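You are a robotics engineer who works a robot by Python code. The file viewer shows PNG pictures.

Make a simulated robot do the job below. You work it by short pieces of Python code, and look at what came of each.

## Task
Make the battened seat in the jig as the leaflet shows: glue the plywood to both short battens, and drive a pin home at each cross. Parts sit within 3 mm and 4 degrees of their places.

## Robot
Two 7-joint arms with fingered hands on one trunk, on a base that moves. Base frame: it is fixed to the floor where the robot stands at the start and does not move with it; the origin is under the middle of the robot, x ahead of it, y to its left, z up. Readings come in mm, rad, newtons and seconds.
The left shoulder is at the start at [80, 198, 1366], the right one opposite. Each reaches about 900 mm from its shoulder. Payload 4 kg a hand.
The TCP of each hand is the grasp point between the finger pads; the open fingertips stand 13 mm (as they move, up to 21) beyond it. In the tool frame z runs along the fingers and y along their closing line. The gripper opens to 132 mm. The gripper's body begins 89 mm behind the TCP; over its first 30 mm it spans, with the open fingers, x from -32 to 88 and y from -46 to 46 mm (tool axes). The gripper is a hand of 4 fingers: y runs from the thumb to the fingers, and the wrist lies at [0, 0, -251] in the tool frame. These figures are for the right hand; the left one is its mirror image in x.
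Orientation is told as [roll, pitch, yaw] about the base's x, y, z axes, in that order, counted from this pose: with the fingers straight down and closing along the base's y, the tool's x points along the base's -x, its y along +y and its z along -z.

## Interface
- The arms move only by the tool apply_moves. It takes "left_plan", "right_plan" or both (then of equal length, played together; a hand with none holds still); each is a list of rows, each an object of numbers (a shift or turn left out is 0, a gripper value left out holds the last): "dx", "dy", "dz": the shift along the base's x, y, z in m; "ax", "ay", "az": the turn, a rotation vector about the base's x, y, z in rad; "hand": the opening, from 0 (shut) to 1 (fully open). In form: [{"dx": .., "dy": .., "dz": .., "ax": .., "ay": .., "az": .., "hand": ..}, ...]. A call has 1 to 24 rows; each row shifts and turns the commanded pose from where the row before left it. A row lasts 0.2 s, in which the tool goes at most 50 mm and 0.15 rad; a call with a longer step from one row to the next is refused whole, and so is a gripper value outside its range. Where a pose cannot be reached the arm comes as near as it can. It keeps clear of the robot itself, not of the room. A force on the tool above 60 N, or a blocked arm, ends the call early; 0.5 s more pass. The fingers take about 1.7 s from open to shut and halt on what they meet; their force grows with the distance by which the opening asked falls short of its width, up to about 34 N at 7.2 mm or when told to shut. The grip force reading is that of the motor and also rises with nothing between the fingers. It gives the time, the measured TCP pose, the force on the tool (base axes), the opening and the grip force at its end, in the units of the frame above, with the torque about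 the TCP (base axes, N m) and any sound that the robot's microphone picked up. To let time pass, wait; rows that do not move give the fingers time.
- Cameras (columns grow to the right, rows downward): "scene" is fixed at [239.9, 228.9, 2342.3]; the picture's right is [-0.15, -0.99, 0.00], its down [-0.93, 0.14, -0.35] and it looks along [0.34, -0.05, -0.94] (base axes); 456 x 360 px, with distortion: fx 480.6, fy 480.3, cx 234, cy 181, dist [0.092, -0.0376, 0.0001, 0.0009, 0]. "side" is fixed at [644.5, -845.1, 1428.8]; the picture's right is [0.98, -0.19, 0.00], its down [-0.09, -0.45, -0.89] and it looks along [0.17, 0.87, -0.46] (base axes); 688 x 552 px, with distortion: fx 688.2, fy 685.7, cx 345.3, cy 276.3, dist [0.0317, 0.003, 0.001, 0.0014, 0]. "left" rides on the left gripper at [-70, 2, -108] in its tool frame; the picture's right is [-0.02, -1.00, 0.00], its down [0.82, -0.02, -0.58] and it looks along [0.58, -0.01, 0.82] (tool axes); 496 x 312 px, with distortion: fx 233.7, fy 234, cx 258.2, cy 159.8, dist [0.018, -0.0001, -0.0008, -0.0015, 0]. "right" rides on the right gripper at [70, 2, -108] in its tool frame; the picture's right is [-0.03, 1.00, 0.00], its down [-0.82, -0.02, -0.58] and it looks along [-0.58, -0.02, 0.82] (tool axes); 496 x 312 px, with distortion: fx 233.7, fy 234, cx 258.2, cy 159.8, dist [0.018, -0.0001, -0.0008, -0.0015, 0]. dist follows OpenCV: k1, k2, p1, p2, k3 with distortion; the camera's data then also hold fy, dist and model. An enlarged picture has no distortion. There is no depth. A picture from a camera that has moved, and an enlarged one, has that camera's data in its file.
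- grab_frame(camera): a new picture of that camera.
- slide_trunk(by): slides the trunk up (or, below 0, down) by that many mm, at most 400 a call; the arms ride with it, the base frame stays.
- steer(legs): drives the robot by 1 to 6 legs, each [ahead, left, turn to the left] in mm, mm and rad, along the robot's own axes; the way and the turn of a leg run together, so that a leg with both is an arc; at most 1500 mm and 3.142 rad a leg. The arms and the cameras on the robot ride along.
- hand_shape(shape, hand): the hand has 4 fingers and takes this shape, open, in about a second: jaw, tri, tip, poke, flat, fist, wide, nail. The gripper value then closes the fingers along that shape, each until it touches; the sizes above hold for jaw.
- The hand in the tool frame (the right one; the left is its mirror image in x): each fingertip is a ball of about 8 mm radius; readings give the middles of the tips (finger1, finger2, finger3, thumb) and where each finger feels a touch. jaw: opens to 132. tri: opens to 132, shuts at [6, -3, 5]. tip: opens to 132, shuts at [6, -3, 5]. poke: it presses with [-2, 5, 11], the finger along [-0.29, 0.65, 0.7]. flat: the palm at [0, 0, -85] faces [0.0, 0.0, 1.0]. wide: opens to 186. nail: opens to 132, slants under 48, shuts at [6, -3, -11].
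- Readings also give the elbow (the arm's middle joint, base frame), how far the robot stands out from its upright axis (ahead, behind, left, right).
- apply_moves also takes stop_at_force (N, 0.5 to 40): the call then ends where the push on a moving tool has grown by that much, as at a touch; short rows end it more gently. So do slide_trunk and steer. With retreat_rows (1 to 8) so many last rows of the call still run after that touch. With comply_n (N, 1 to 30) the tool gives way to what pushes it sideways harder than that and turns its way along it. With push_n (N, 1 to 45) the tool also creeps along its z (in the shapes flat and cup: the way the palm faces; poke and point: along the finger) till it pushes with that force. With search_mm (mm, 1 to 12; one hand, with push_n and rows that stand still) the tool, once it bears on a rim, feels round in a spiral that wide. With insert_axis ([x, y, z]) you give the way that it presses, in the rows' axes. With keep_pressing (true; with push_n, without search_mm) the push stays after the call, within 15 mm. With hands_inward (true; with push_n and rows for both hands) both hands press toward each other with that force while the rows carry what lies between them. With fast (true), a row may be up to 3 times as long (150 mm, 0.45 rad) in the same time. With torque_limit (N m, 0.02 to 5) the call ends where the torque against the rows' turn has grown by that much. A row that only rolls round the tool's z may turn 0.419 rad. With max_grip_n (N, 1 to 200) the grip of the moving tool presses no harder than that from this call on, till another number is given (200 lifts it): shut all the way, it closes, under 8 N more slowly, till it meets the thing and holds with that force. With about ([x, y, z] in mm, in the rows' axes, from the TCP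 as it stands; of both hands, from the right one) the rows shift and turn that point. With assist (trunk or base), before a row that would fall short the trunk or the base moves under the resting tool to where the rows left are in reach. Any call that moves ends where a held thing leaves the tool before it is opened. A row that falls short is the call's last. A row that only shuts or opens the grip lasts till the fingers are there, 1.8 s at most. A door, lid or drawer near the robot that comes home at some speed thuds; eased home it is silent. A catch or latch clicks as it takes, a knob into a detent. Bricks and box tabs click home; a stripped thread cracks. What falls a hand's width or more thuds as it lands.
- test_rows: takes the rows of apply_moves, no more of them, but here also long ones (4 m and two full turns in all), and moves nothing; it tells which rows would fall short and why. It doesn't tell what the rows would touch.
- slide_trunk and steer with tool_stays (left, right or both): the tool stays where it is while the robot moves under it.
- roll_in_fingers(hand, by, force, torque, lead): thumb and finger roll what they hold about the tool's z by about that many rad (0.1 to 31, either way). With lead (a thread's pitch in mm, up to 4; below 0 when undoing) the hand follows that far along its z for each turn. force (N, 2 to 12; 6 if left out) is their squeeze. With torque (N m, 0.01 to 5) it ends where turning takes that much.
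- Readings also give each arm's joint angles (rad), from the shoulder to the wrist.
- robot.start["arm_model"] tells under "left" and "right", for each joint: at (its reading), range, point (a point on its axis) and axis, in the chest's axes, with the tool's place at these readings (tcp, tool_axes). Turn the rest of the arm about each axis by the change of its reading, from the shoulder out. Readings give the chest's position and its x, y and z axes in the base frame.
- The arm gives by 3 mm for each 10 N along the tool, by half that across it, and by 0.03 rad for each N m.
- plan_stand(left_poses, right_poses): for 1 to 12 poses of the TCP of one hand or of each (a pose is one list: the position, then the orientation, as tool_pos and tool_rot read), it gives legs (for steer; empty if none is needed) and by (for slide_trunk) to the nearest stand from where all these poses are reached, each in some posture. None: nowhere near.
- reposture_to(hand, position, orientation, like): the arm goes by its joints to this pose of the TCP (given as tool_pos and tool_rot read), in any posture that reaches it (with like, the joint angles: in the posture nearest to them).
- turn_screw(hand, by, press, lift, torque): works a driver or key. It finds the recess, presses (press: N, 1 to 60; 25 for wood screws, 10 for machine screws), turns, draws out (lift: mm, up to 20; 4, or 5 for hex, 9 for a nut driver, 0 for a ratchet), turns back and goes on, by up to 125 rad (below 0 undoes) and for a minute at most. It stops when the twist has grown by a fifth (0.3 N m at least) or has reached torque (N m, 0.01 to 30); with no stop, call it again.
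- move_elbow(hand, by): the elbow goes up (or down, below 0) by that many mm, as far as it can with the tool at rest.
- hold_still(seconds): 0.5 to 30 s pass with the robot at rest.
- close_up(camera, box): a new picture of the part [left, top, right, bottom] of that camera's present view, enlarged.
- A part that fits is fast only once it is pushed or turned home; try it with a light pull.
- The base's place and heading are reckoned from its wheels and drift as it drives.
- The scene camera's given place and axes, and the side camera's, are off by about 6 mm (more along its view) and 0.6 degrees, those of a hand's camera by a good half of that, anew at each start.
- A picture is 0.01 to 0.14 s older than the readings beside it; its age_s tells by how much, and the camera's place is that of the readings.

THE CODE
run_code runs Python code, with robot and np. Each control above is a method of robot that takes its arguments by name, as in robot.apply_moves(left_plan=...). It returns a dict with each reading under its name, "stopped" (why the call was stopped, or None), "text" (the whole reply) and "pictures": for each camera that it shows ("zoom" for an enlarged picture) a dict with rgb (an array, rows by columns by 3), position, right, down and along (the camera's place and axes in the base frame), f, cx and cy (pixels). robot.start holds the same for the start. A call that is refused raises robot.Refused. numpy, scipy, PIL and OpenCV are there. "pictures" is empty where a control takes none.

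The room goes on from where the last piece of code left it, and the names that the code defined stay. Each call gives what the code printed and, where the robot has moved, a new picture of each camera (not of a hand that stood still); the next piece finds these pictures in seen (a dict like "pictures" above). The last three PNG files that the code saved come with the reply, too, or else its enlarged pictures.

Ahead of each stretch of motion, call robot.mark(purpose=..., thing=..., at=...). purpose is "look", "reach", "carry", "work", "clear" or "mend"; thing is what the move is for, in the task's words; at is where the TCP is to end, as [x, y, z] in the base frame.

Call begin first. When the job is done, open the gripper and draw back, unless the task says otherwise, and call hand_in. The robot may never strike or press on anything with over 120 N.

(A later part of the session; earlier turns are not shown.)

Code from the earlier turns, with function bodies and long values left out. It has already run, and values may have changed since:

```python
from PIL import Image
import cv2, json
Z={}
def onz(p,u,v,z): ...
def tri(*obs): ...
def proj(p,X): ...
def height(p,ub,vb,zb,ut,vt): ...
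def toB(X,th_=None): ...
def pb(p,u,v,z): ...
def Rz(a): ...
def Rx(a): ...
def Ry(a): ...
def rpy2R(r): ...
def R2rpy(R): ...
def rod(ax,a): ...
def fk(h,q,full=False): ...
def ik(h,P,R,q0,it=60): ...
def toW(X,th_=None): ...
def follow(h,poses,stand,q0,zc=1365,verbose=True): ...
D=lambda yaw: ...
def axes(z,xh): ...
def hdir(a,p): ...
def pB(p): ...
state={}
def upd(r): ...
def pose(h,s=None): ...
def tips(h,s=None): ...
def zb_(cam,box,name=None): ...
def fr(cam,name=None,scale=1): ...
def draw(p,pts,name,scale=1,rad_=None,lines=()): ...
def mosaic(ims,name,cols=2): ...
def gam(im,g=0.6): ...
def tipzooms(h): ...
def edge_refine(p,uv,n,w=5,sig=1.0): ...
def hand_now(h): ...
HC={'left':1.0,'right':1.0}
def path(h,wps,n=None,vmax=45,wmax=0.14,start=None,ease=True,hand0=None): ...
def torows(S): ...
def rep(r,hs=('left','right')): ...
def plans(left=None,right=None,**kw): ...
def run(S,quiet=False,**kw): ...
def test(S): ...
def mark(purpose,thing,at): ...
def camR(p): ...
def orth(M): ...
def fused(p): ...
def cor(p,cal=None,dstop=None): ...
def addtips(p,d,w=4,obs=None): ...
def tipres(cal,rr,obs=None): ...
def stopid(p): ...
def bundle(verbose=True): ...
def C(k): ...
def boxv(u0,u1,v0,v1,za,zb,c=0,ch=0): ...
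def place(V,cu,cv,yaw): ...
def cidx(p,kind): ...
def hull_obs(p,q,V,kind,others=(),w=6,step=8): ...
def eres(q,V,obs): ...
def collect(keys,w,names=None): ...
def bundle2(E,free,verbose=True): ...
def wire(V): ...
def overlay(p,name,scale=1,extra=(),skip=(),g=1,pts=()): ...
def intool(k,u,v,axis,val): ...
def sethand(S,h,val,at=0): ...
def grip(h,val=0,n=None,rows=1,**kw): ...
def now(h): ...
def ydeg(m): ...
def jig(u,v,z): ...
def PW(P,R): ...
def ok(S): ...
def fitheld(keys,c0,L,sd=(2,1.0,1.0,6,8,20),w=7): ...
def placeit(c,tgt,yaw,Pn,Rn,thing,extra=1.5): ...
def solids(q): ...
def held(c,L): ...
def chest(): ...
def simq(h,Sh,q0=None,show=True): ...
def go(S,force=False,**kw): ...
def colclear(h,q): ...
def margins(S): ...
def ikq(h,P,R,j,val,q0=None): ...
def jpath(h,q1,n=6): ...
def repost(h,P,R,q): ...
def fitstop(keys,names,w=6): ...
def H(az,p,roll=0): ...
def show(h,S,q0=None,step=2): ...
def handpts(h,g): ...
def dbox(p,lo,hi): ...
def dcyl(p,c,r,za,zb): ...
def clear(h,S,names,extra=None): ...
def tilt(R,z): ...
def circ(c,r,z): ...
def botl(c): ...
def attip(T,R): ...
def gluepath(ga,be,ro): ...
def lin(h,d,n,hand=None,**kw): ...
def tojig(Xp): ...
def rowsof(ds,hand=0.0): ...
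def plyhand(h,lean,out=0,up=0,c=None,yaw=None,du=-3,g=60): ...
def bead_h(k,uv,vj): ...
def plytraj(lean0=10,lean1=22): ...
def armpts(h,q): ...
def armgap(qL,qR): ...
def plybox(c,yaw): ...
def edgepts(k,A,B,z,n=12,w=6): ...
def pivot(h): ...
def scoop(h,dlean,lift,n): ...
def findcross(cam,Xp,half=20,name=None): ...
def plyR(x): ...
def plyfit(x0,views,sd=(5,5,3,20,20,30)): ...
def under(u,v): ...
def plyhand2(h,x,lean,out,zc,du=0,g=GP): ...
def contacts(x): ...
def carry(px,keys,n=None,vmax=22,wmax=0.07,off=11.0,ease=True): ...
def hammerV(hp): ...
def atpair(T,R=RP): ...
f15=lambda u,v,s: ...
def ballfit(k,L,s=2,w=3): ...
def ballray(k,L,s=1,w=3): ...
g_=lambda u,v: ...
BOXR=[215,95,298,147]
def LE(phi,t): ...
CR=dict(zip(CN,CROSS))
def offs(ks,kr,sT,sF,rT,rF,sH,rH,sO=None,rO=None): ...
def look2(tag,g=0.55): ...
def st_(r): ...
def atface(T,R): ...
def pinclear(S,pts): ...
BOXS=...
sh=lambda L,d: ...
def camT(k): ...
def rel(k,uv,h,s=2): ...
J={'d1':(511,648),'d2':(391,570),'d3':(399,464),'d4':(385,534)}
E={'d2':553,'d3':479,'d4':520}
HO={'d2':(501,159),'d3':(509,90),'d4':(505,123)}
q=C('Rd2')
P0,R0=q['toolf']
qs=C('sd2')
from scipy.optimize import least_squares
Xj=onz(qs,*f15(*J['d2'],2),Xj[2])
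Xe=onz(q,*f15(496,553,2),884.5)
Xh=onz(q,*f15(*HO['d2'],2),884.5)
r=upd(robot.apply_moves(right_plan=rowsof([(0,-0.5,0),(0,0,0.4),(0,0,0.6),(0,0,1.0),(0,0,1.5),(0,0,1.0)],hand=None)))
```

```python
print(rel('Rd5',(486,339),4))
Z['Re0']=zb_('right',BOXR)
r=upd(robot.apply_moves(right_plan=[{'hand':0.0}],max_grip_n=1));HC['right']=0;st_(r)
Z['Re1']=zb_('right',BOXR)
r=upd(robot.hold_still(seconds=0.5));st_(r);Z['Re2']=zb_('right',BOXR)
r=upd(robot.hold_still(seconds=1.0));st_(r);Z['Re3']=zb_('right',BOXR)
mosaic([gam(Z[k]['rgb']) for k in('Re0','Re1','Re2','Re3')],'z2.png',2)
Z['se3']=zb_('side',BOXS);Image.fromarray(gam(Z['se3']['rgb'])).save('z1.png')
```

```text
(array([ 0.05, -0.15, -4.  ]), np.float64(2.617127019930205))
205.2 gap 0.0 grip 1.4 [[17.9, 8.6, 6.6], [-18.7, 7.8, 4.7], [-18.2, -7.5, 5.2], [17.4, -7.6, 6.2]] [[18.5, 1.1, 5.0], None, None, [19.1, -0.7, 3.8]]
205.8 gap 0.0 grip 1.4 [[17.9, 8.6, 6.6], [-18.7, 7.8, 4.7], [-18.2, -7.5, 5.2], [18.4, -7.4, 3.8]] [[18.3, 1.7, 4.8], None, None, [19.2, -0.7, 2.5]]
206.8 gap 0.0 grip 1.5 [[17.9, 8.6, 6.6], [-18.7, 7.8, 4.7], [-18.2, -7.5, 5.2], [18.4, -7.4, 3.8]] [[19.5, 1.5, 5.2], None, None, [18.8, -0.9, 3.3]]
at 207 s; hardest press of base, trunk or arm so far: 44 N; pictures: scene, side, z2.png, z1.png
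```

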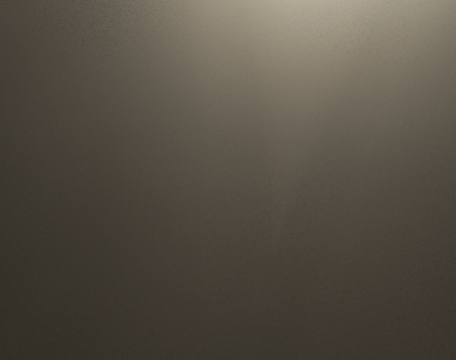

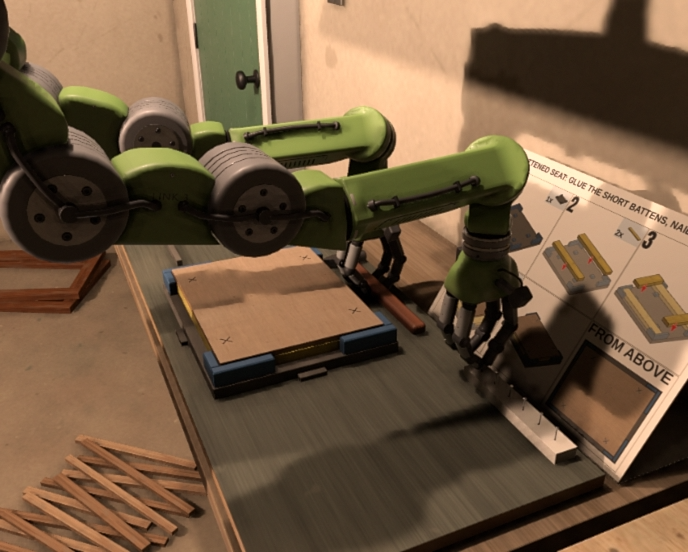

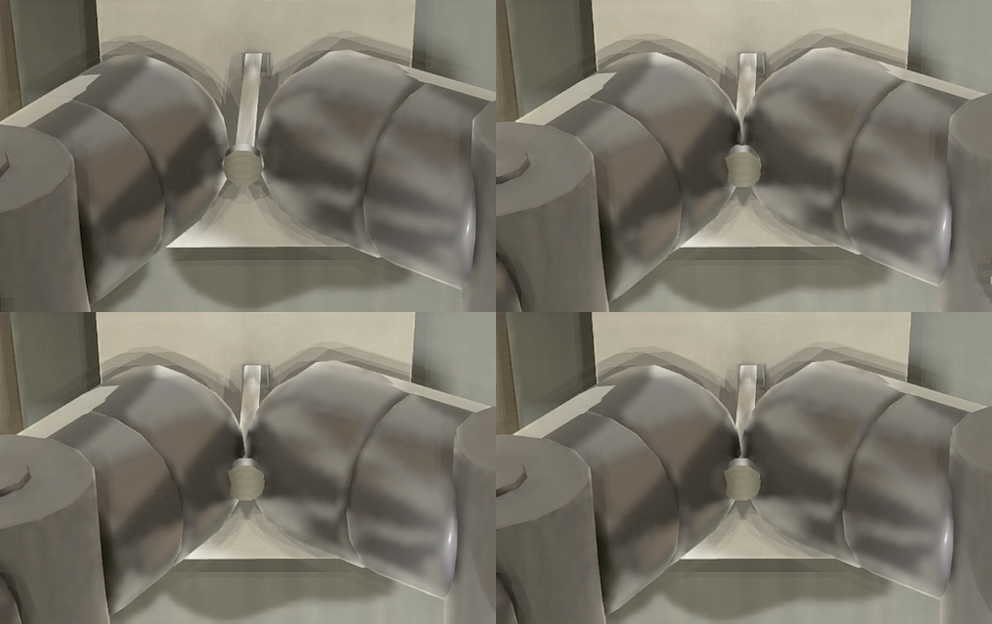

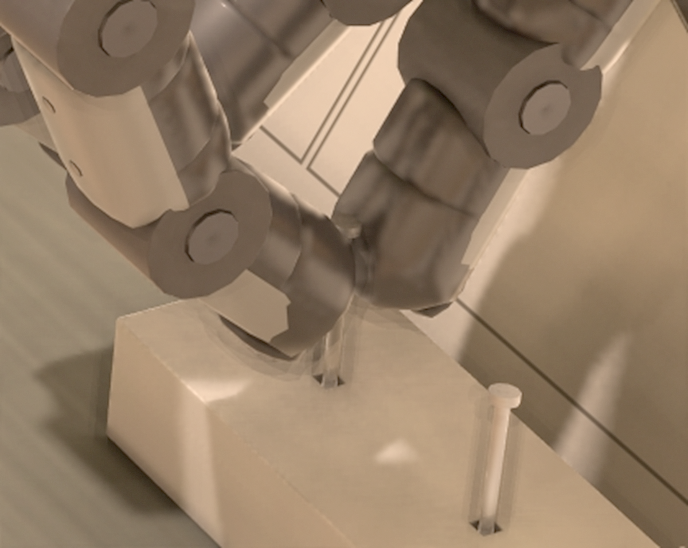

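```python
r=upd(robot.apply_moves(right_plan=[{'hand':0.0}],max_grip_n=2.5));st_(r)
Z['Rf1']=zb_('right',BOXR)
r=upd(robot.hold_still(seconds=0.6));st_(r);Z['Rf2']=zb_('right',BOXR)
r=upd(robot.hold_still(seconds=0.8));st_(r);Z['Rf3']=zb_('right',BOXR)
crop=lambda k:cv2.resize(gam(Z[k]['rgb'])[30:250,130:360],None,fx=2.5,fy=2.5,interpolation=cv2.INTER_CUBIC)
mosaic([crop(k) for k in('Re3','Rf1','Rf2','Rf3')],'z2.png',2)
Z['sf3']=zb_('side',BOXS);Image.fromarray(gam(Z['sf3']['rgb'])).save('z1.png')
```

```text
207.3 gap 0.0 grip 2.8 [[17.5, 6.2, 4.2], [-18.7, 7.8, 4.7], [-18.1, -6.2, 4.9], [17.9, -6.8, 5.0]] [[19.2, 0.6, 3.9], None, None, [19.2, -1.5, 3.7]]
207.9 gap 0.0 grip 2.4 [[17.5, 6.2, 4.2], [-18.7, 7.8, 4.7], [-18.1, -6.2, 4.9], [17.9, -6.8, 5.0]] [[19.1, 1.2, 4.2], None, None, [18.8, -0.6, 4.1]]
208.7 gap 0.0 grip 2.7 [[17.5, 6.2, 4.2], [-18.7, 7.8, 4.7], [-18.1, -6.2, 4.9], [17.9, -6.8, 5.0]] [[19.3, 0.9, 4.1], None, None, [18.9, -0.9, 4.9]]
at 209 s; hardest press of base, trunk or arm so far: 44 N; pictures: scene, side, z2.png, z1.png
```

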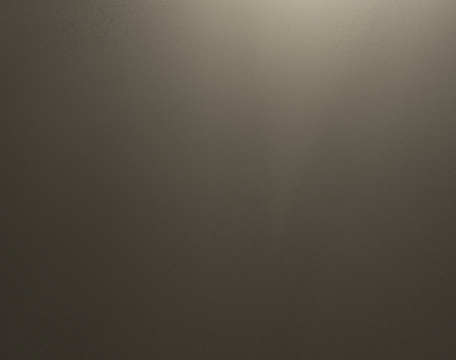

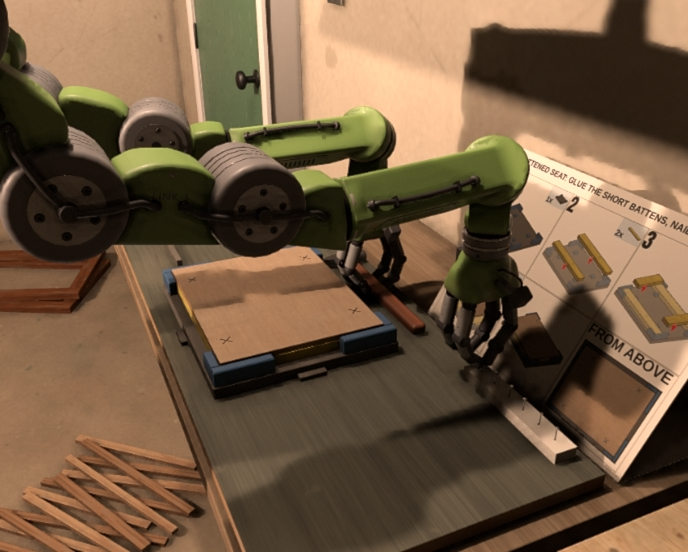

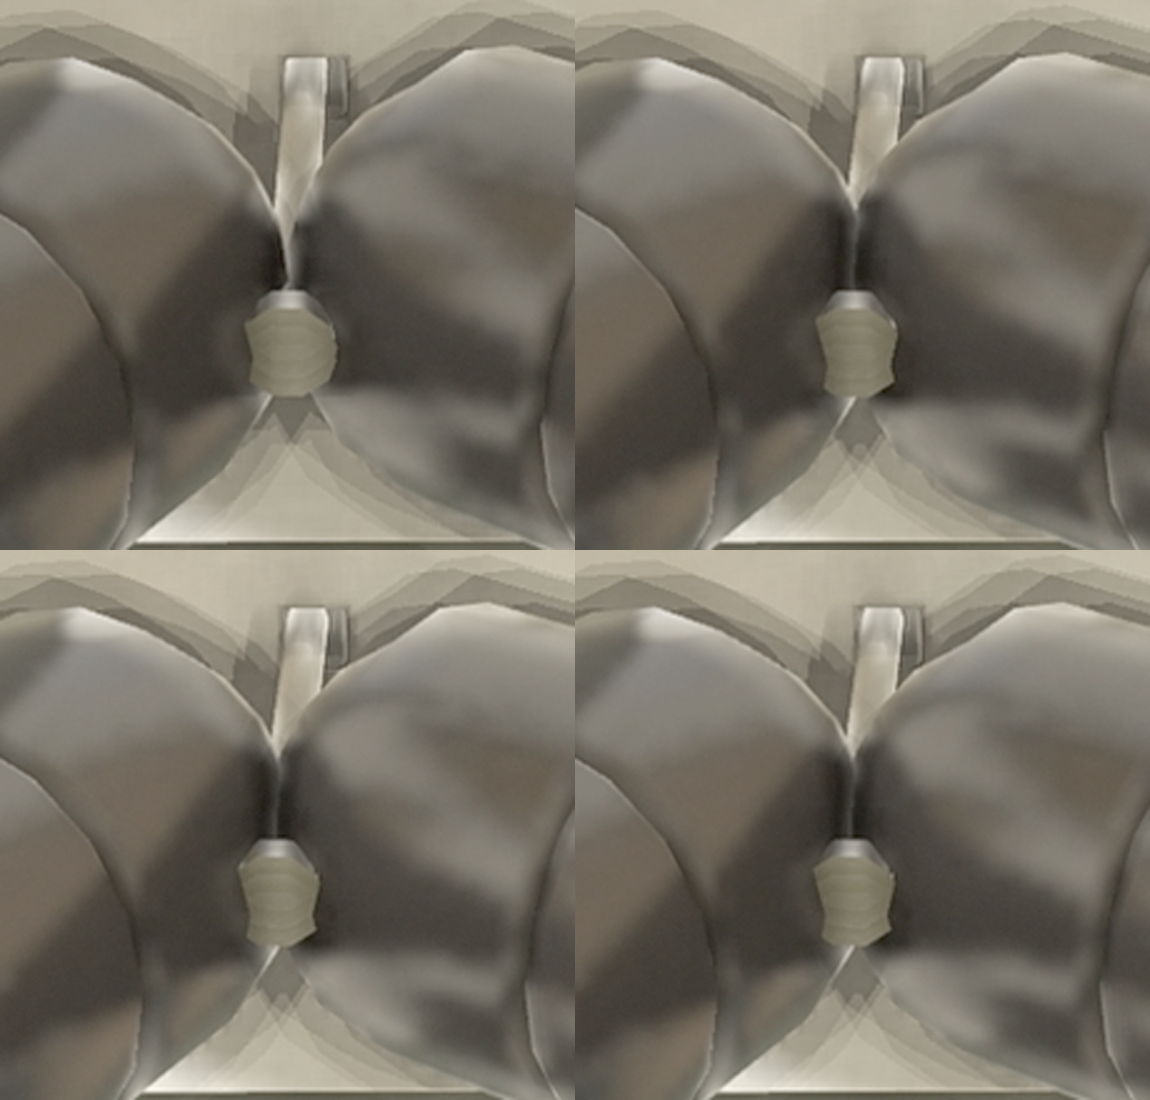

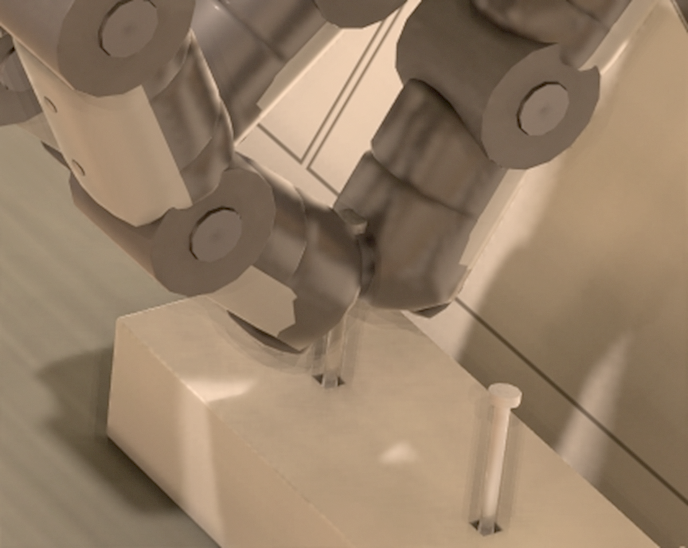

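```python
st=now('right');T=atpair(CR['NR']+(0,0,32),LE(-90,0));print(T[0])
S={'right':path('right',[(st[0]+(0.2,0.7,12),st[1],None),(st[0]+(-15,8,45),st[1],None),(T[0]+(45,-25,22),T[1],None),(T[0],T[1],None)],start=st,vmax=38)}
# gentle start: draw the pin out slowly
S['right']=[S['right'][0]]+[(st[0]+np.array(d),st[1],0) for d in((0,0.1,1.5),(0.1,0.3,5))]+[s for s in S['right'][1:] if s[0][2]>st[0][2]+8]
print(np.round([P for P,R,_ in S['right']]).tolist());print(clear('right',S['right'],['top','fences','leaflet'],extra=np.array([[18.3,0,31,1]])))
Q=show('right',S['right']);print('gap',min(armgap(np.array(state['left_joint angles']),q) for q in Q));print(ok(S))
```

```text
[ 616.91 -163.16  949.87]
[[917.0, -341.0, 907.0], [917.0, -340.0, 908.0], [917.0, -340.0, 912.0], [916.0, -339.0, 924.0], [903.0, -333.0, 951.0], [871.0, -316.0, 959.0], [839.0, -296.0, 964.0], [807.0, -277.0, 967.0], [775.0, -257.0, 969.0], [744.0, -237.0, 970.0], [712.0, -218.0, 971.0], [679.0, -198.0, 972.0], [647.0, -180.0, 968.0], [627.0, -169.0, 956.0], [617.0, -163.0, 950.0]]
{'top': array([90, 90, 91, 94, 94, 70, 54, 45, 42, 33, 26, 27, 23, 11,  5]), 'fences': array([74, 74, 75, 78, 80, 58, 47, 43, 37, 35, 56, 37, 43, 36, 26]), 'leaflet': array([ 15,  16,  17,  24,  49,  81, 111, 141, 170, 199, 227, 256, 282, 294, 300])}
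right end [-0.66, -0.79, 1.43, 1.25, 2.2, 2.44, -0.27] min [-0.66, -0.79, 0.73, 0.46, 2.17, 1.97, -0.72] max [-0.03, 0.43, 1.52, 1.25, 2.49, 2.48, -0.27] err 0.001
   [163, 163, 146, 86, 51, 75, 89, 92]
gap 48.40824301056654
True
at 209 s; hardest press of base, trunk or arm so far: 44 N; pictures: scene, side
```

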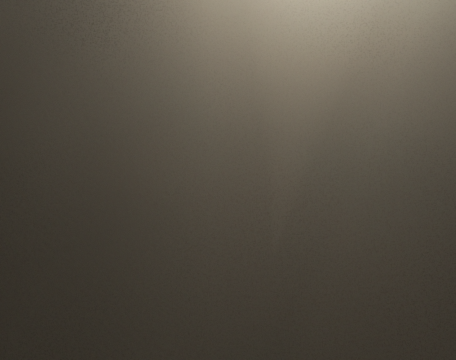

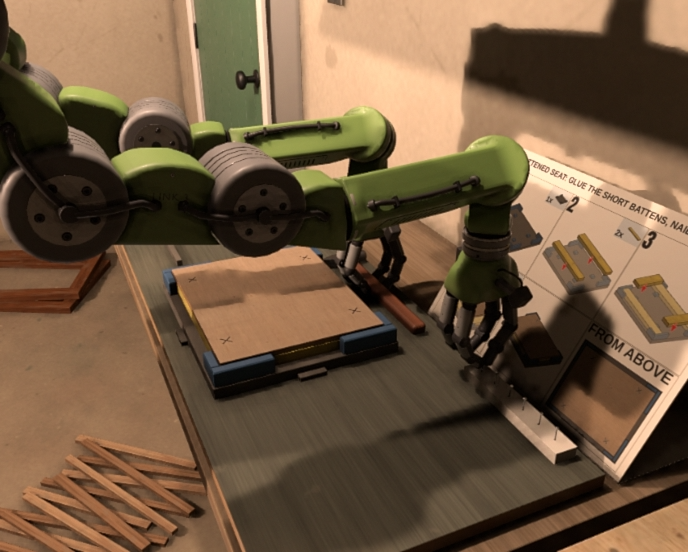

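```python
mark('carry','pin',T[0]);r=go(S);st_(r)
def sbox(X,w=56,h=45):
    u,v=proj(C(fr('side')),X);return [int(u-w/2),int(v-h/2),int(u-w/2)+w,int(v-h/2)+h]
BOXS=sbox(CR['NR']+(0,0,20),70,56);BOXR2=[215,70,298,122+25]
Z['Rg1']=zb_('right',[200,75,315,147]);Image.fromarray(gam(Z['Rg1']['rgb'])).resize((992,624),Image.BICUBIC).save('z2.png')
Z['sg1']=zb_('side',BOXS);a=Z['sg1']['rgb'];Image.fromarray(gam(a,0.7)).resize((a.shape[1]*2,a.shape[0]*2),Image.BICUBIC).save('z1.png');print(C('Rg1')['toolf'][0],Z['Rg1']['rgb'].shape,a.shape)
```

```text
right end [-0.66, -0.79, 1.43, 1.25, 2.2, 2.44, -0.27] min [-0.66, -0.79, 0.73, 0.46, 2.17, 1.97, -0.72] max [-0.03, 0.43, 1.52, 1.25, 2.49, 2.48, -0.27] err 0.001
  column clearance 51
t 212.0 stopped None
right [ 618.04 -162.6   952.1 ] rpy [-0.11  0.17 90.04] F [0.56 0.17 0.9 ] T [0.0, 0.02, -0.01] gap 0.0 grip 2.1 q [-0.663, -0.785, 1.428, 1.264, 2.192, 2.45, -0.283]
  > left_touch: [[-17.9, 12.5, 3.9], [18.5, 11.8, 4.1], [18.2, -12.1, 3.8], [-18.6, -12.1, 4.5]]
  > right_touch: [[19.4, 2.8, 4.2], -, -, [19.8, -1.1, 3.9]]
  > right joints allow a turn about the tool's z of: [3.491, -2.793]
  > hardest press of base, trunk or arm so far: 44 N
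  > stops so far: 3
212.0 gap 0.0 grip 2.1 [[18.6, 8.4, 5.0], [-18.7, 7.8, 4.7], [-18.1, -6.2, 4.9], [17.4, -6.8, 5.4]] [[19.4, 2.8, 4.2], None, None, [19.8, -1.1, 3.9]]
[ 618.03 -161.99  951.86] (312, 496, 3) (548, 688, 3)
at 212 s; hardest press of base, trunk or arm so far: 44 N; pictures: scene, right, side, z2.png, z1.png
```

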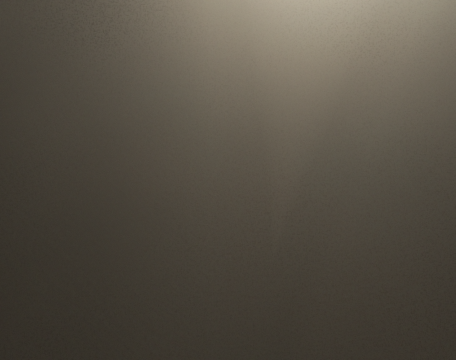

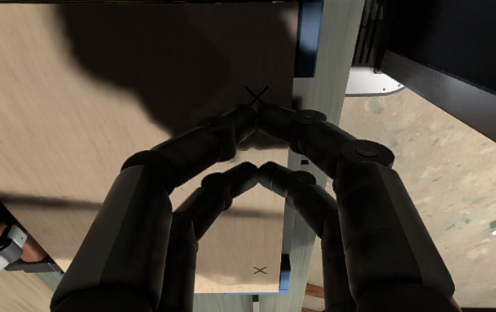

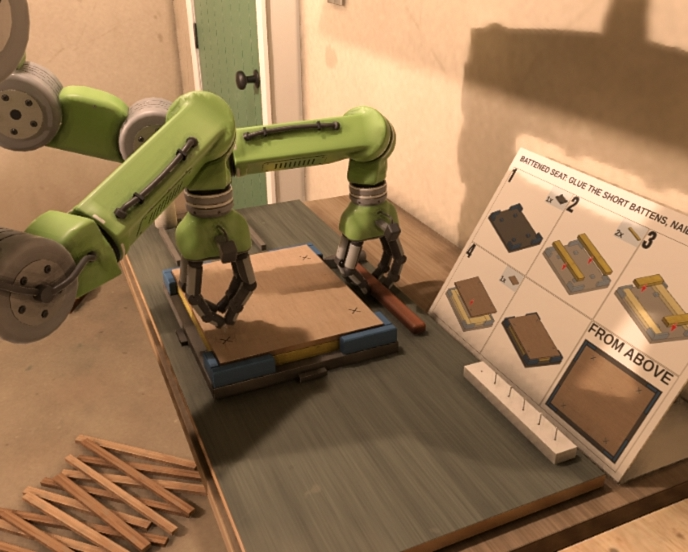

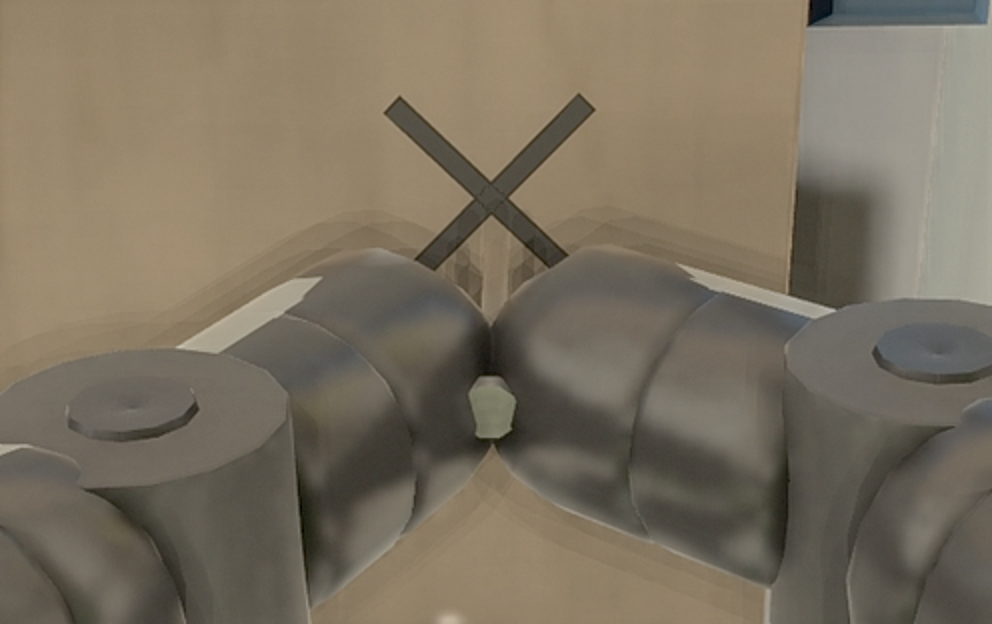

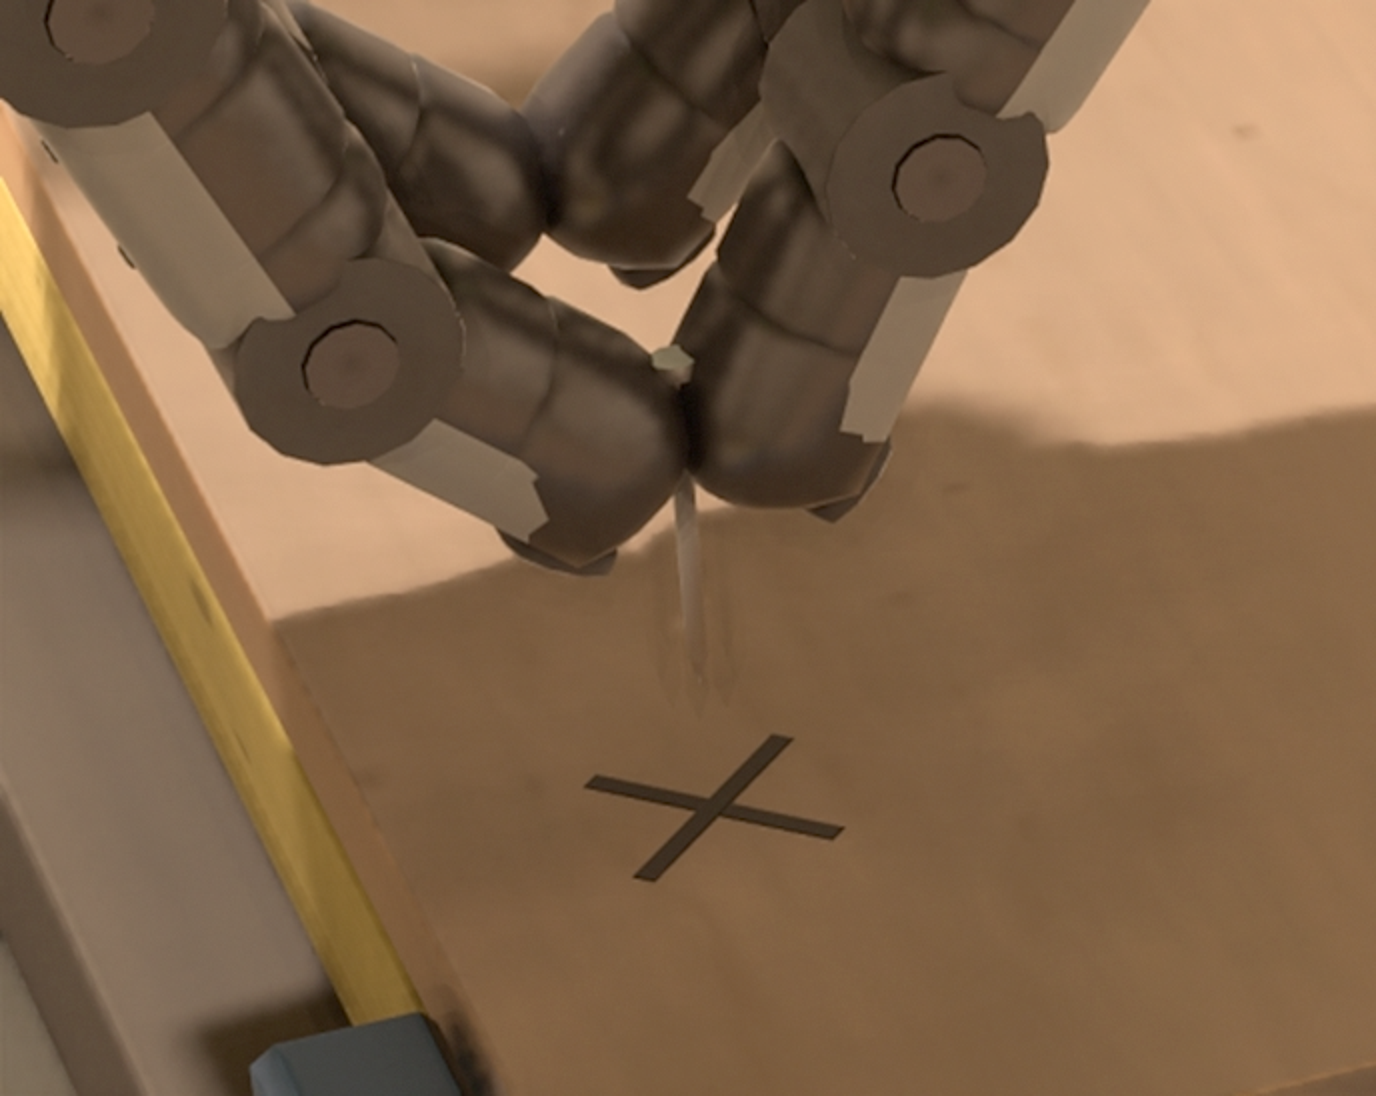

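```python
def enh(a,box,s=4,lo=1,hi=99):
    c=np.asarray(a)[box[1]:box[3],box[0]:box[2]].astype(np.float32);l,h=np.percentile(c,lo,axis=(0,1)),np.percentile(c,hi,axis=(0,1))
    return cv2.resize(np.clip((c-l)/(h-l)*255,0,255).astype(np.uint8),None,fx=s,fy=s,interpolation=cv2.INTER_CUBIC)
Z['Rg2']=zb_('right',[236,88,278,114]);Z['sg2']=zb_('side',sbox(CR['NR']+(0,0,14),40,32))
Image.fromarray(enh(Z['Rg2']['rgb'],(130,0,380,312),3)).save('z2.png');Image.fromarray(enh(Z['sg2']['rgb'],(200,100,500,548),2)).save('z1.png')
```

```text
at 212 s; hardest press of base, trunk or arm so far: 44 N; pictures: z2.png, z1.png
```

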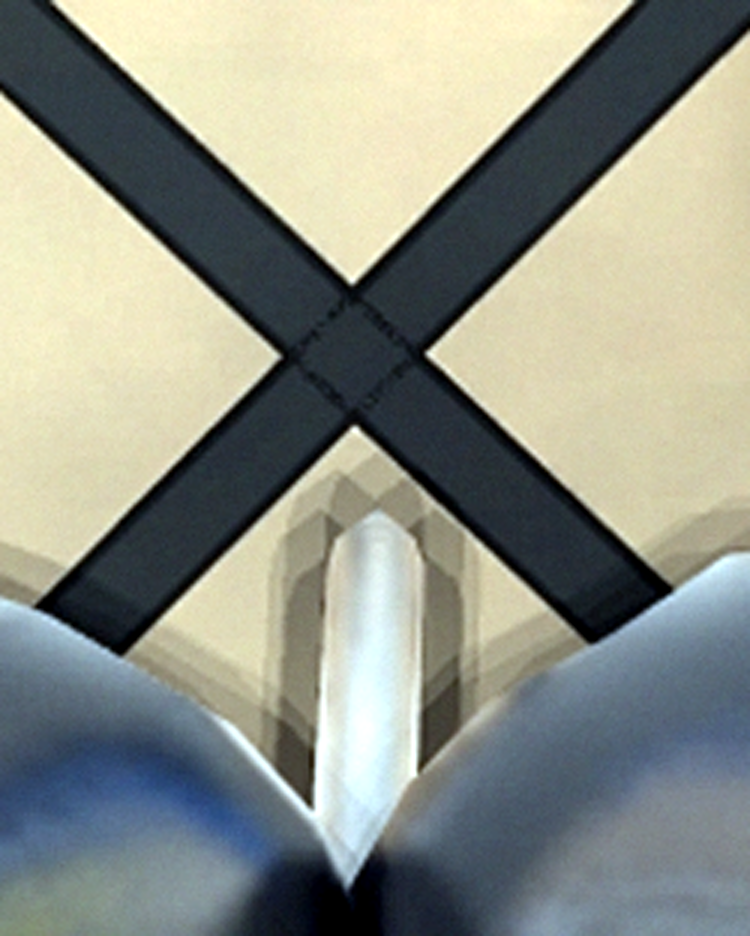

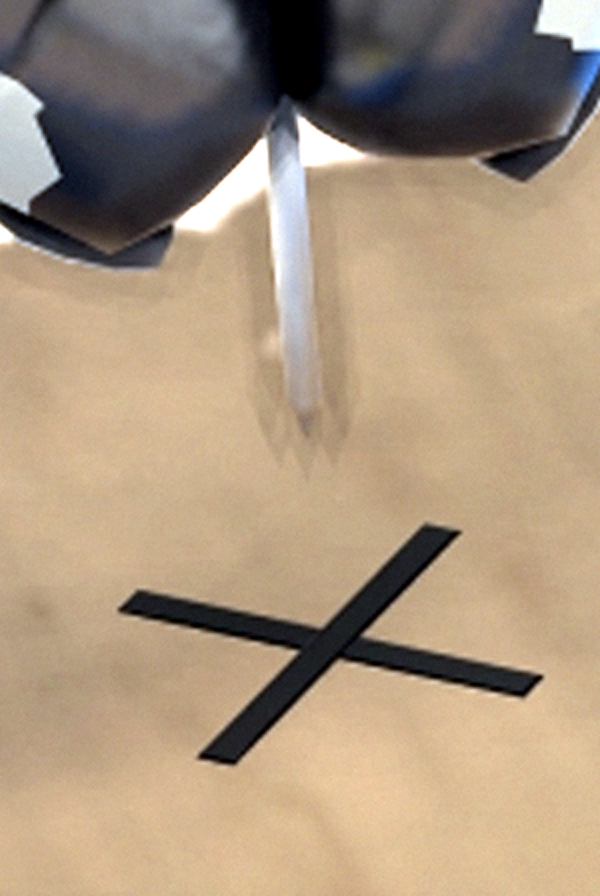

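```python
un=lambda uv,o,s:((uv[0]+.5)/s-.5+o[0],(uv[1]+.5)/s-.5+o[1])
qs,qr=C('sg2'),C('Rg2');P,R=qr['toolf']
tip,e1=tri((qs,*un((306,437),(200,100),2)),(qr,*un((378,510),(130,0),3)))
cro,e2=tri((qs,*un((331,644),(200,100),2)),(qr,*un((353,355),(130,0),3)))
hd,e3=tri((C('sg1'),*f15(672,357,2)),(C('Rg1'),*f15(493,411,2)))
print('tip',tip,e1,R.T@(tip-P));print('cross',cro,e2);print('head',hd,e3,R.T@(hd-P))
ax=(hd-tip);print('L',np.linalg.norm(ax),'lean u,v deg',np.degrees(ax[:2]/ax[2]),'tip-cross',tip-cro)
```

```text
tip [ 617.04 -180.77  923.  ] [0.1, 0.1] [18.75  1.04 28.88]
cross [ 617.57 -179.25  911.4 ] [0.1, 0.1]
head [ 617.42 -179.98  948.84] [0.0, 0.0] [17.99  0.61  3.04]
L 25.855214612293196 lean u,v deg [0.86 1.76] tip-cross [-0.54 -1.52 11.6 ]
at 212 s; hardest press of base, trunk or arm so far: 44 N; pictures: none, as the robot has not moved
```

```python
P0=now('right')[0];mark('work','pin',P0+(0.5,1.5,-14))
r=upd(robot.apply_moves(right_plan=rowsof([(0.3,0.8,-3),(0.2,0.7,-4),(0,0,-2.6),(0,0,-1.6),(0,0,-1.4),(0,0,-1.2),(0,0,0),(0,0,0),(0,0,0)],hand=None)));rep(r,('right',));st_(r)
BR=[228,88,286,132]
def look3(tag,X):
    Z['R'+tag]=zb_('right',[222,86,292,130]);Image.fromarray(gam(Z['R'+tag]['rgb'],0.8)).resize((992,624),Image.BICUBIC).save('z2.png')
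    Z['s'+tag]=zb_('side',sbox(X+(0,0,13),50,40));a=Z['s'+tag]['rgb'];Image.fromarray(gam(a,0.7)).resize((a.shape[1]*2,a.shape[0]*2),Image.BICUBIC).save('z1.png');print(C('R'+tag)['toolf'][0])
look3('h1',CR['NR'])
```

```text
t 214.0 stopped None
right [ 617.82 -161.41  936.9 ] rpy [-0.06  0.06 90.04] F [0.92 0.39 0.2 ] T [-0.0, -0.01, 0.0] gap 0.0 grip 2.1 q [-0.665, -0.756, 1.367, 1.271, 2.229, 2.403, -0.246]
  > left_mean force: [0.05, 0.05, -0.01]
  > left_touch: [[-18.0, 12.0, 3.6], [18.2, 11.7, 4.1], [18.3, -12.1, 4.2], [-18.7, -12.6, 4.7]]
  > right_mean force: [0.25, 0.02, -0.24]
  > right joints allow a turn about the tool's z of: [3.491, -2.793]
  > hardest press of base, trunk or arm so far: 44 N
  > stops so far: 3
214.0 gap 0.0 grip 2.1 [[18.0, 6.4, 4.9], [-17.9, 6.0, 4.5], [-18.1, -6.2, 4.9], [18.4, -5.3, 4.8]] None
[ 618.3  -160.51  937.06]
at 214 s; hardest press of base, trunk or arm so far: 44 N; pictures: scene, right, side, z2.png, z1.png
```

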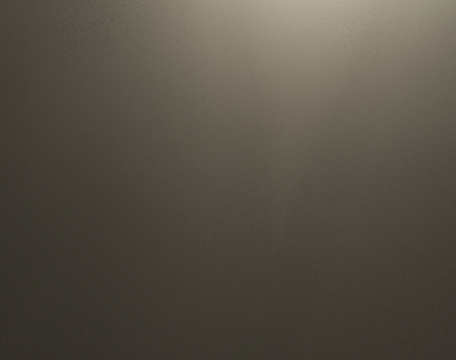

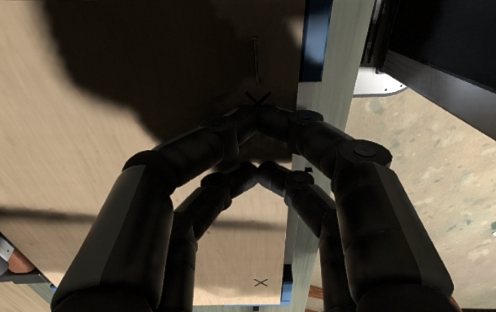

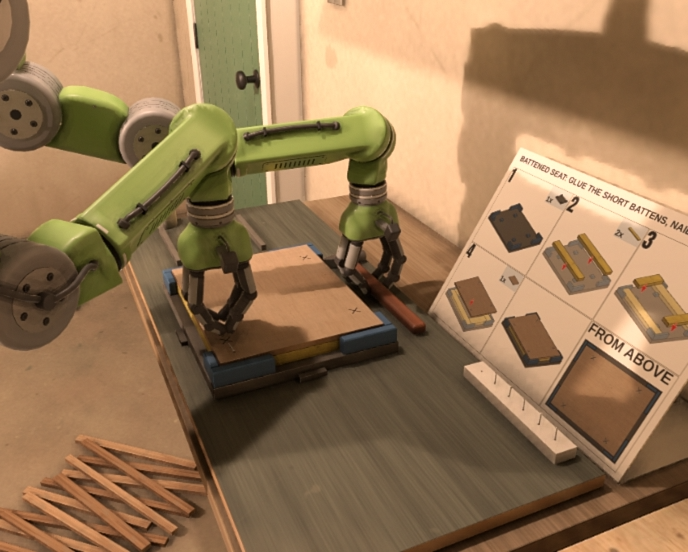

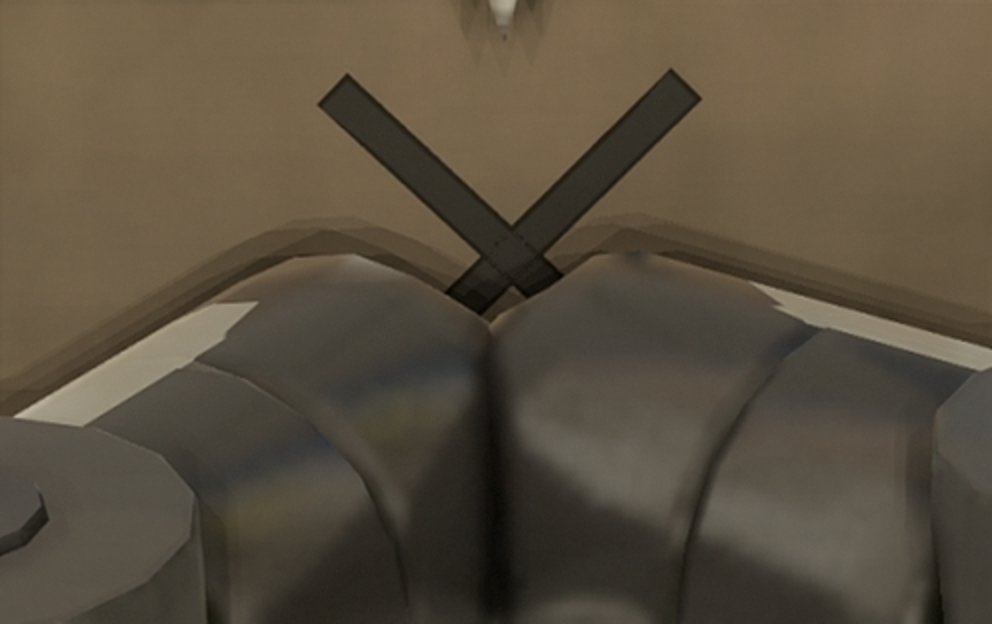

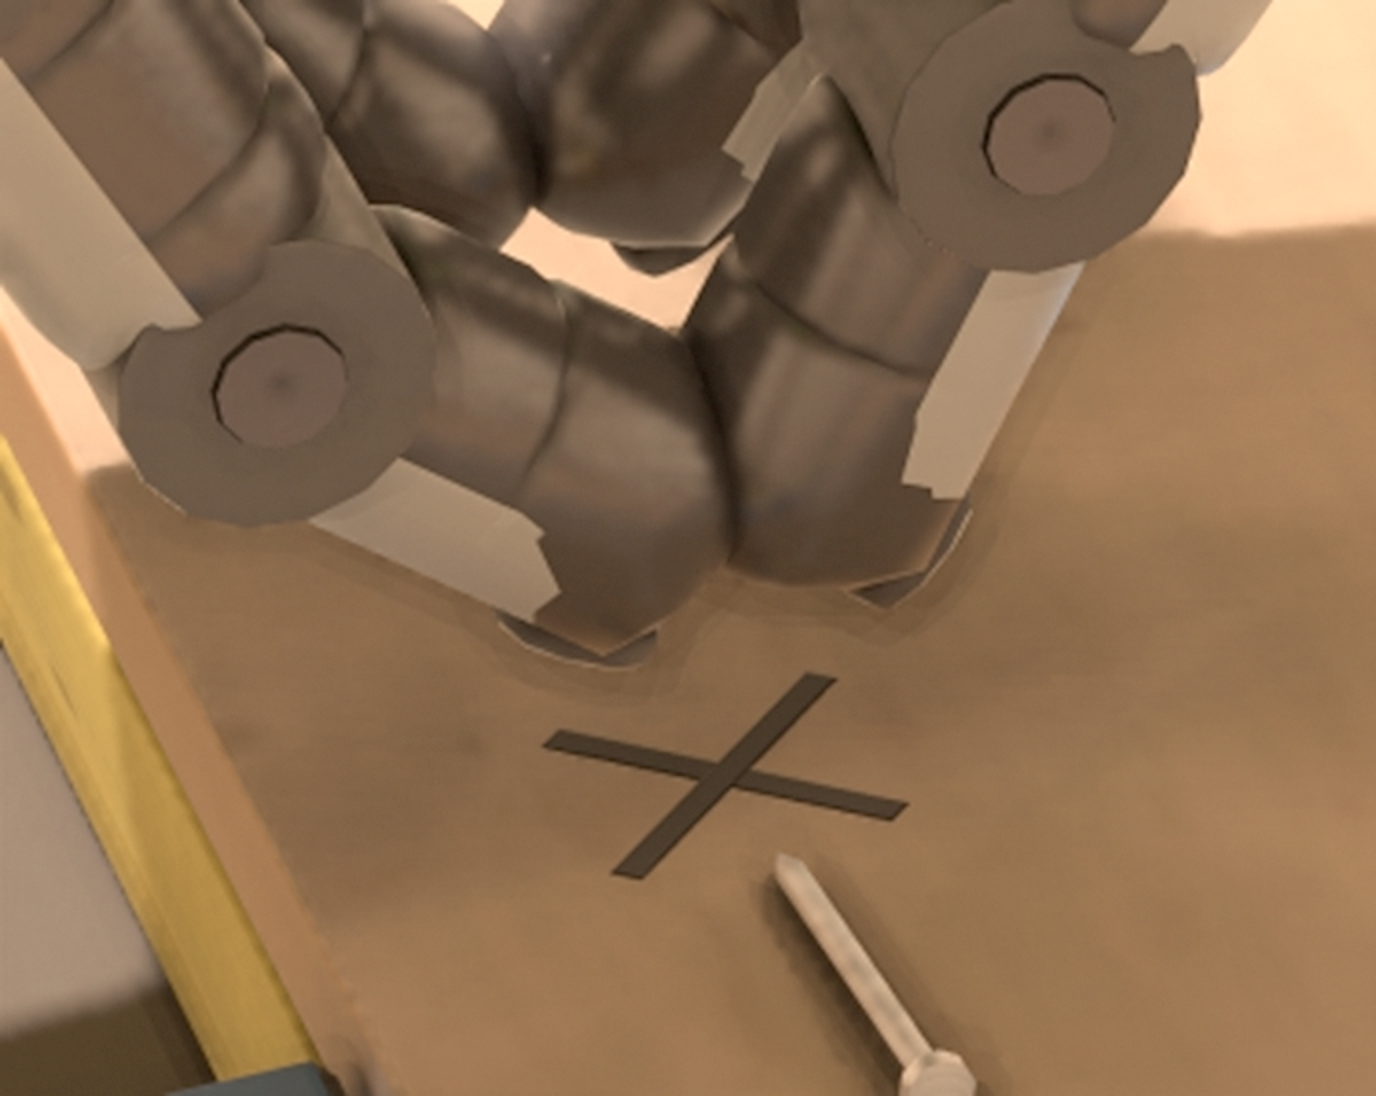

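```python
Z['Ri1']=zb_('right',[200,25,315,110]);Image.fromarray(enh(Z['Ri1']['rgb'],(0,0,496,312),2)).save('z2.png')
Z['si1']=zb_('side',sbox(CR['NR']+(0,-18,2),56,45));a=Z['si1']['rgb'];Image.fromarray(gam(a,0.7)).resize((a.shape[1]*2,a.shape[0]*2),Image.BICUBIC).save('z1.png')
print([k for k in Z if k[0]=='R'][:40])
```

```text
['R1', 'R2', 'R3', 'R4', 'R5', 'R6', 'R7', 'R8', 'R9', 'R10', 'R11', 'R12', 'R13', 'R14', 'R15', 'R16', 'R17', 'R18', 'R19', 'R20', 'R21', 'R22', 'R23', 'R24', 'R25', 'R26', 'R27', 'R28', 'Ra1', 'Rb1', 'Rb2', 'Rb3', 'Rc1', 'Rd1', 'Rd2', 'Rd3', 'Rd4', 'Rd5', 'Re0', 'Re1']
at 214 s; hardest press of base, trunk or arm so far: 44 N; pictures: z2.png, z1.png
```

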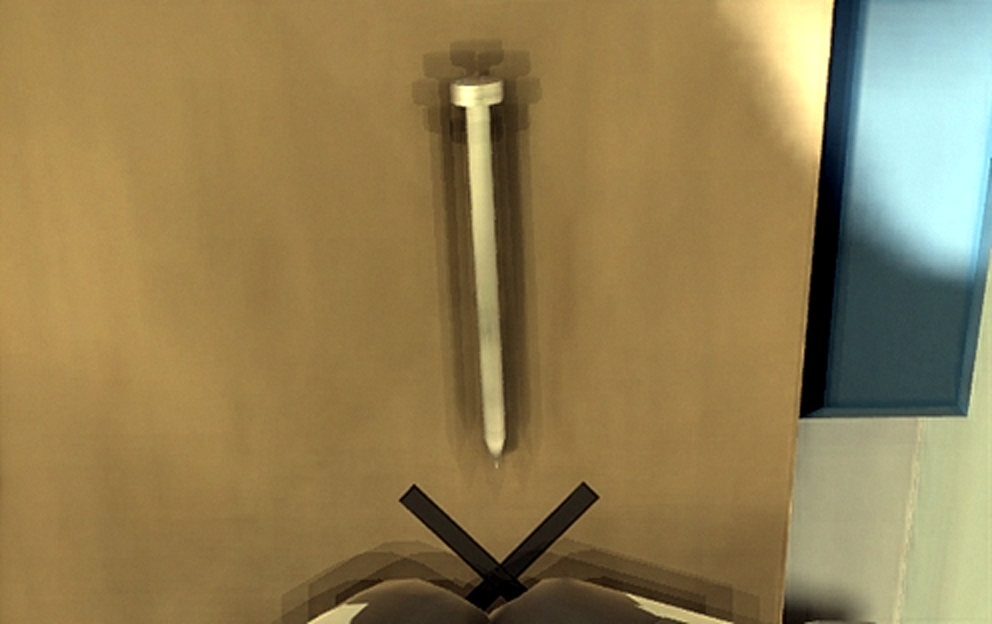

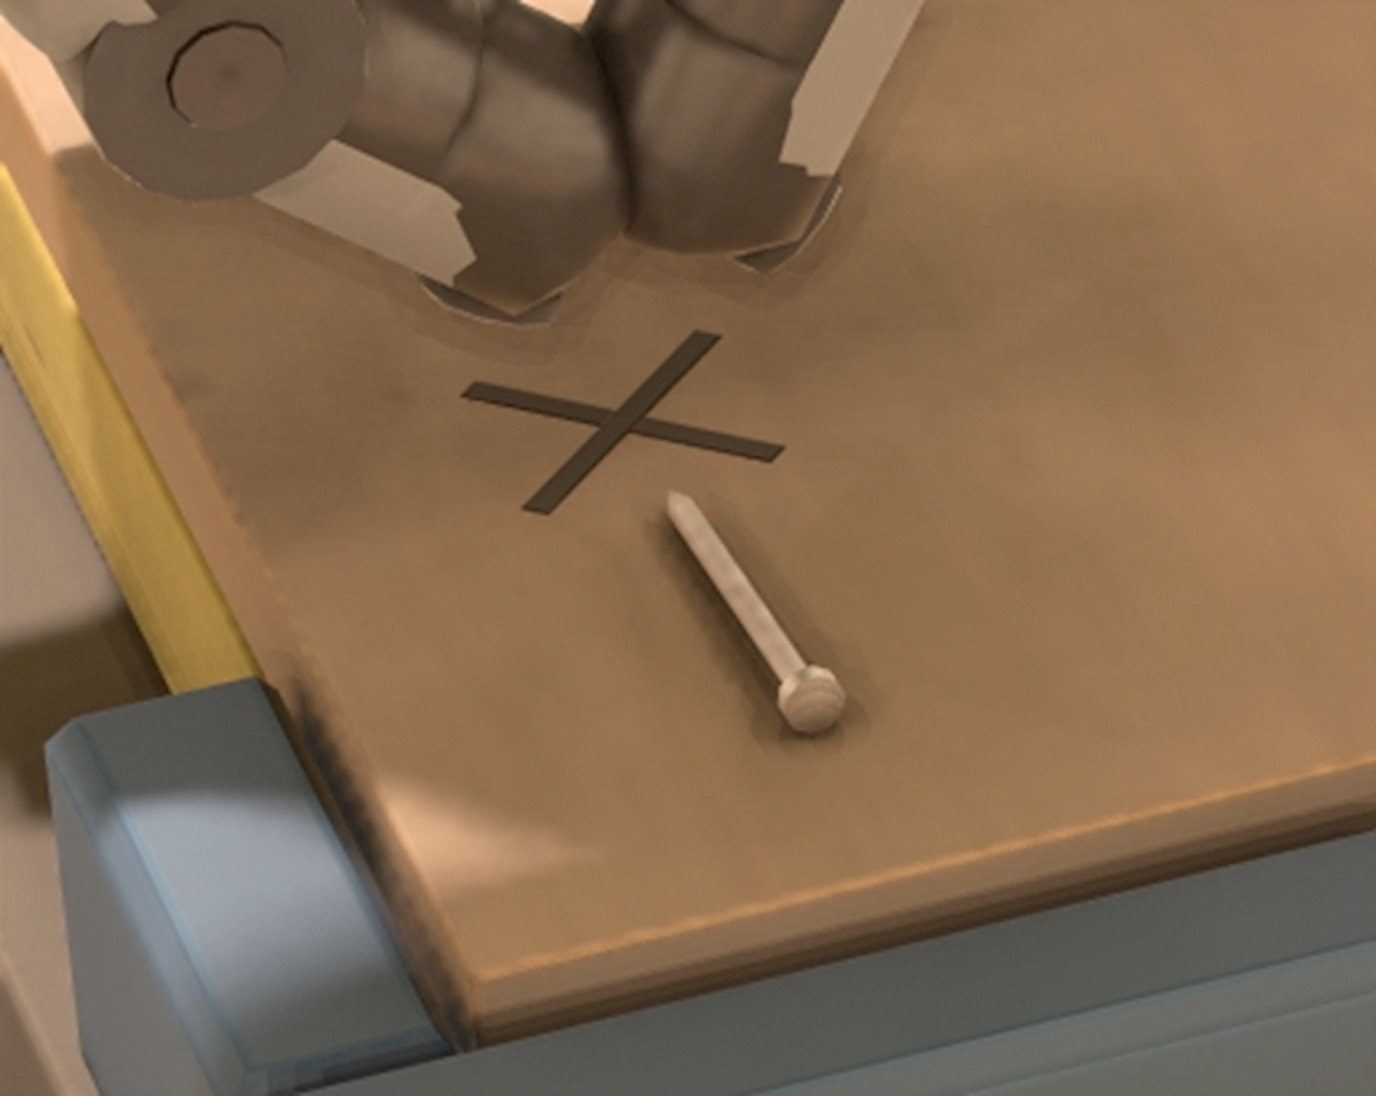

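```python
qs,qr=C('si1'),C('Ri1')
LT,e1=tri((qs,*f15(672,492,2)),(qr,*f15(497,466,2)));LH,e2=tri((qs,*f15(814,705,2)),(qr,*f15(476,82,2)));c0,e3=tri((qs,*f15(622,421,2)),(qr,*f15(503,580,2)))
print(LT,e1,LH,e2,c0,e3,np.linalg.norm(LH-LT))
P0=now('right')[0];mark('mend','pin',P0+(0,-20,12))
r=upd(robot.apply_moves(right_plan=rowsof([(0,-2,5),(0,-9,5),(0,-9,2)],hand=None)))
r=upd(robot.hand_shape(shape='nail',hand='right'));rep(r,('right',));st_(r)
r=upd(robot.apply_moves(right_plan=[{'hand':12/132}],max_grip_n=5));st_(r);HC['right']=12/132
r=upd(robot.hold_still(seconds=0.5));st_(r)
P0,R0=now('right');print(P0)
def look4(tag,X,box=(200,95,315,167),w=64):
    Z['R'+tag]=zb_('right',list(box));Image.fromarray(gam(Z['R'+tag]['rgb'],0.7)).resize((992,624),Image.BICUBIC).save('z2.png')
    Z['s'+tag]=zb_('side',sbox(X,w,int(w*0.8)));a=Z['s'+tag]['rgb'];Image.fromarray(gam(a,0.65)).resize((a.shape[1]*2,a.shape[0]*2),Image.BICUBIC).save('z1.png');print(C('R'+tag)['toolf'][0])
look4('j1',P0+R0@np.array([18,0,-8]))
```

```text
[ 617.37 -188.83  912.31] [0.2, 0.2] [ 617.93 -215.05  913.51] [0.0, 0.0] [ 617.15 -179.51  911.75] [0.2, 0.2] 26.260582324714072
t 215.9 stopped None
right [ 617.72 -180.54  949.5 ] rpy [-0.06  0.06 90.04] F [-0.65 -0.15  0.3 ] T [0.01, 0.02, 0.03] gap 122.9 grip 0.0 q [-0.611, -0.829, 1.424, 1.304, 2.204, 2.436, -0.325]
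  > left_touch: [[-18.5, 11.9, 4.3], [18.1, 10.9, 4.2], [18.2, -11.8, 3.5], [-18.7, -12.4, 4.9]]
  > hardest press of base, trunk or arm so far: 44 N
  > stops so far: 3
215.9 gap 122.9 grip 0.0 [[18.0, 72.0, 5.4], [-17.3, 72.2, 5.4], [-18.1, -71.4, 7.0], [17.6, -72.0, 5.8]] None
219.0 gap 11.7 grip 0.0 [[18.6, 15.0, -11.1], [-18.6, 13.5, -11.1], [-17.8, -12.3, -10.6], [17.7, -13.8, -9.9]] None
219.5 gap 11.4 grip 0.0 [[18.6, 15.0, -11.1], [-18.6, 13.5, -11.1], [-17.9, -14.4, -10.6], [17.7, -13.8, -9.9]] None
[ 618.33 -180.82  949.28]
[ 618.33 -180.82  949.28]
at 220 s; hardest press of base, trunk or arm so far: 44 N; pictures: scene, right, side, z2.png, z1.png
```

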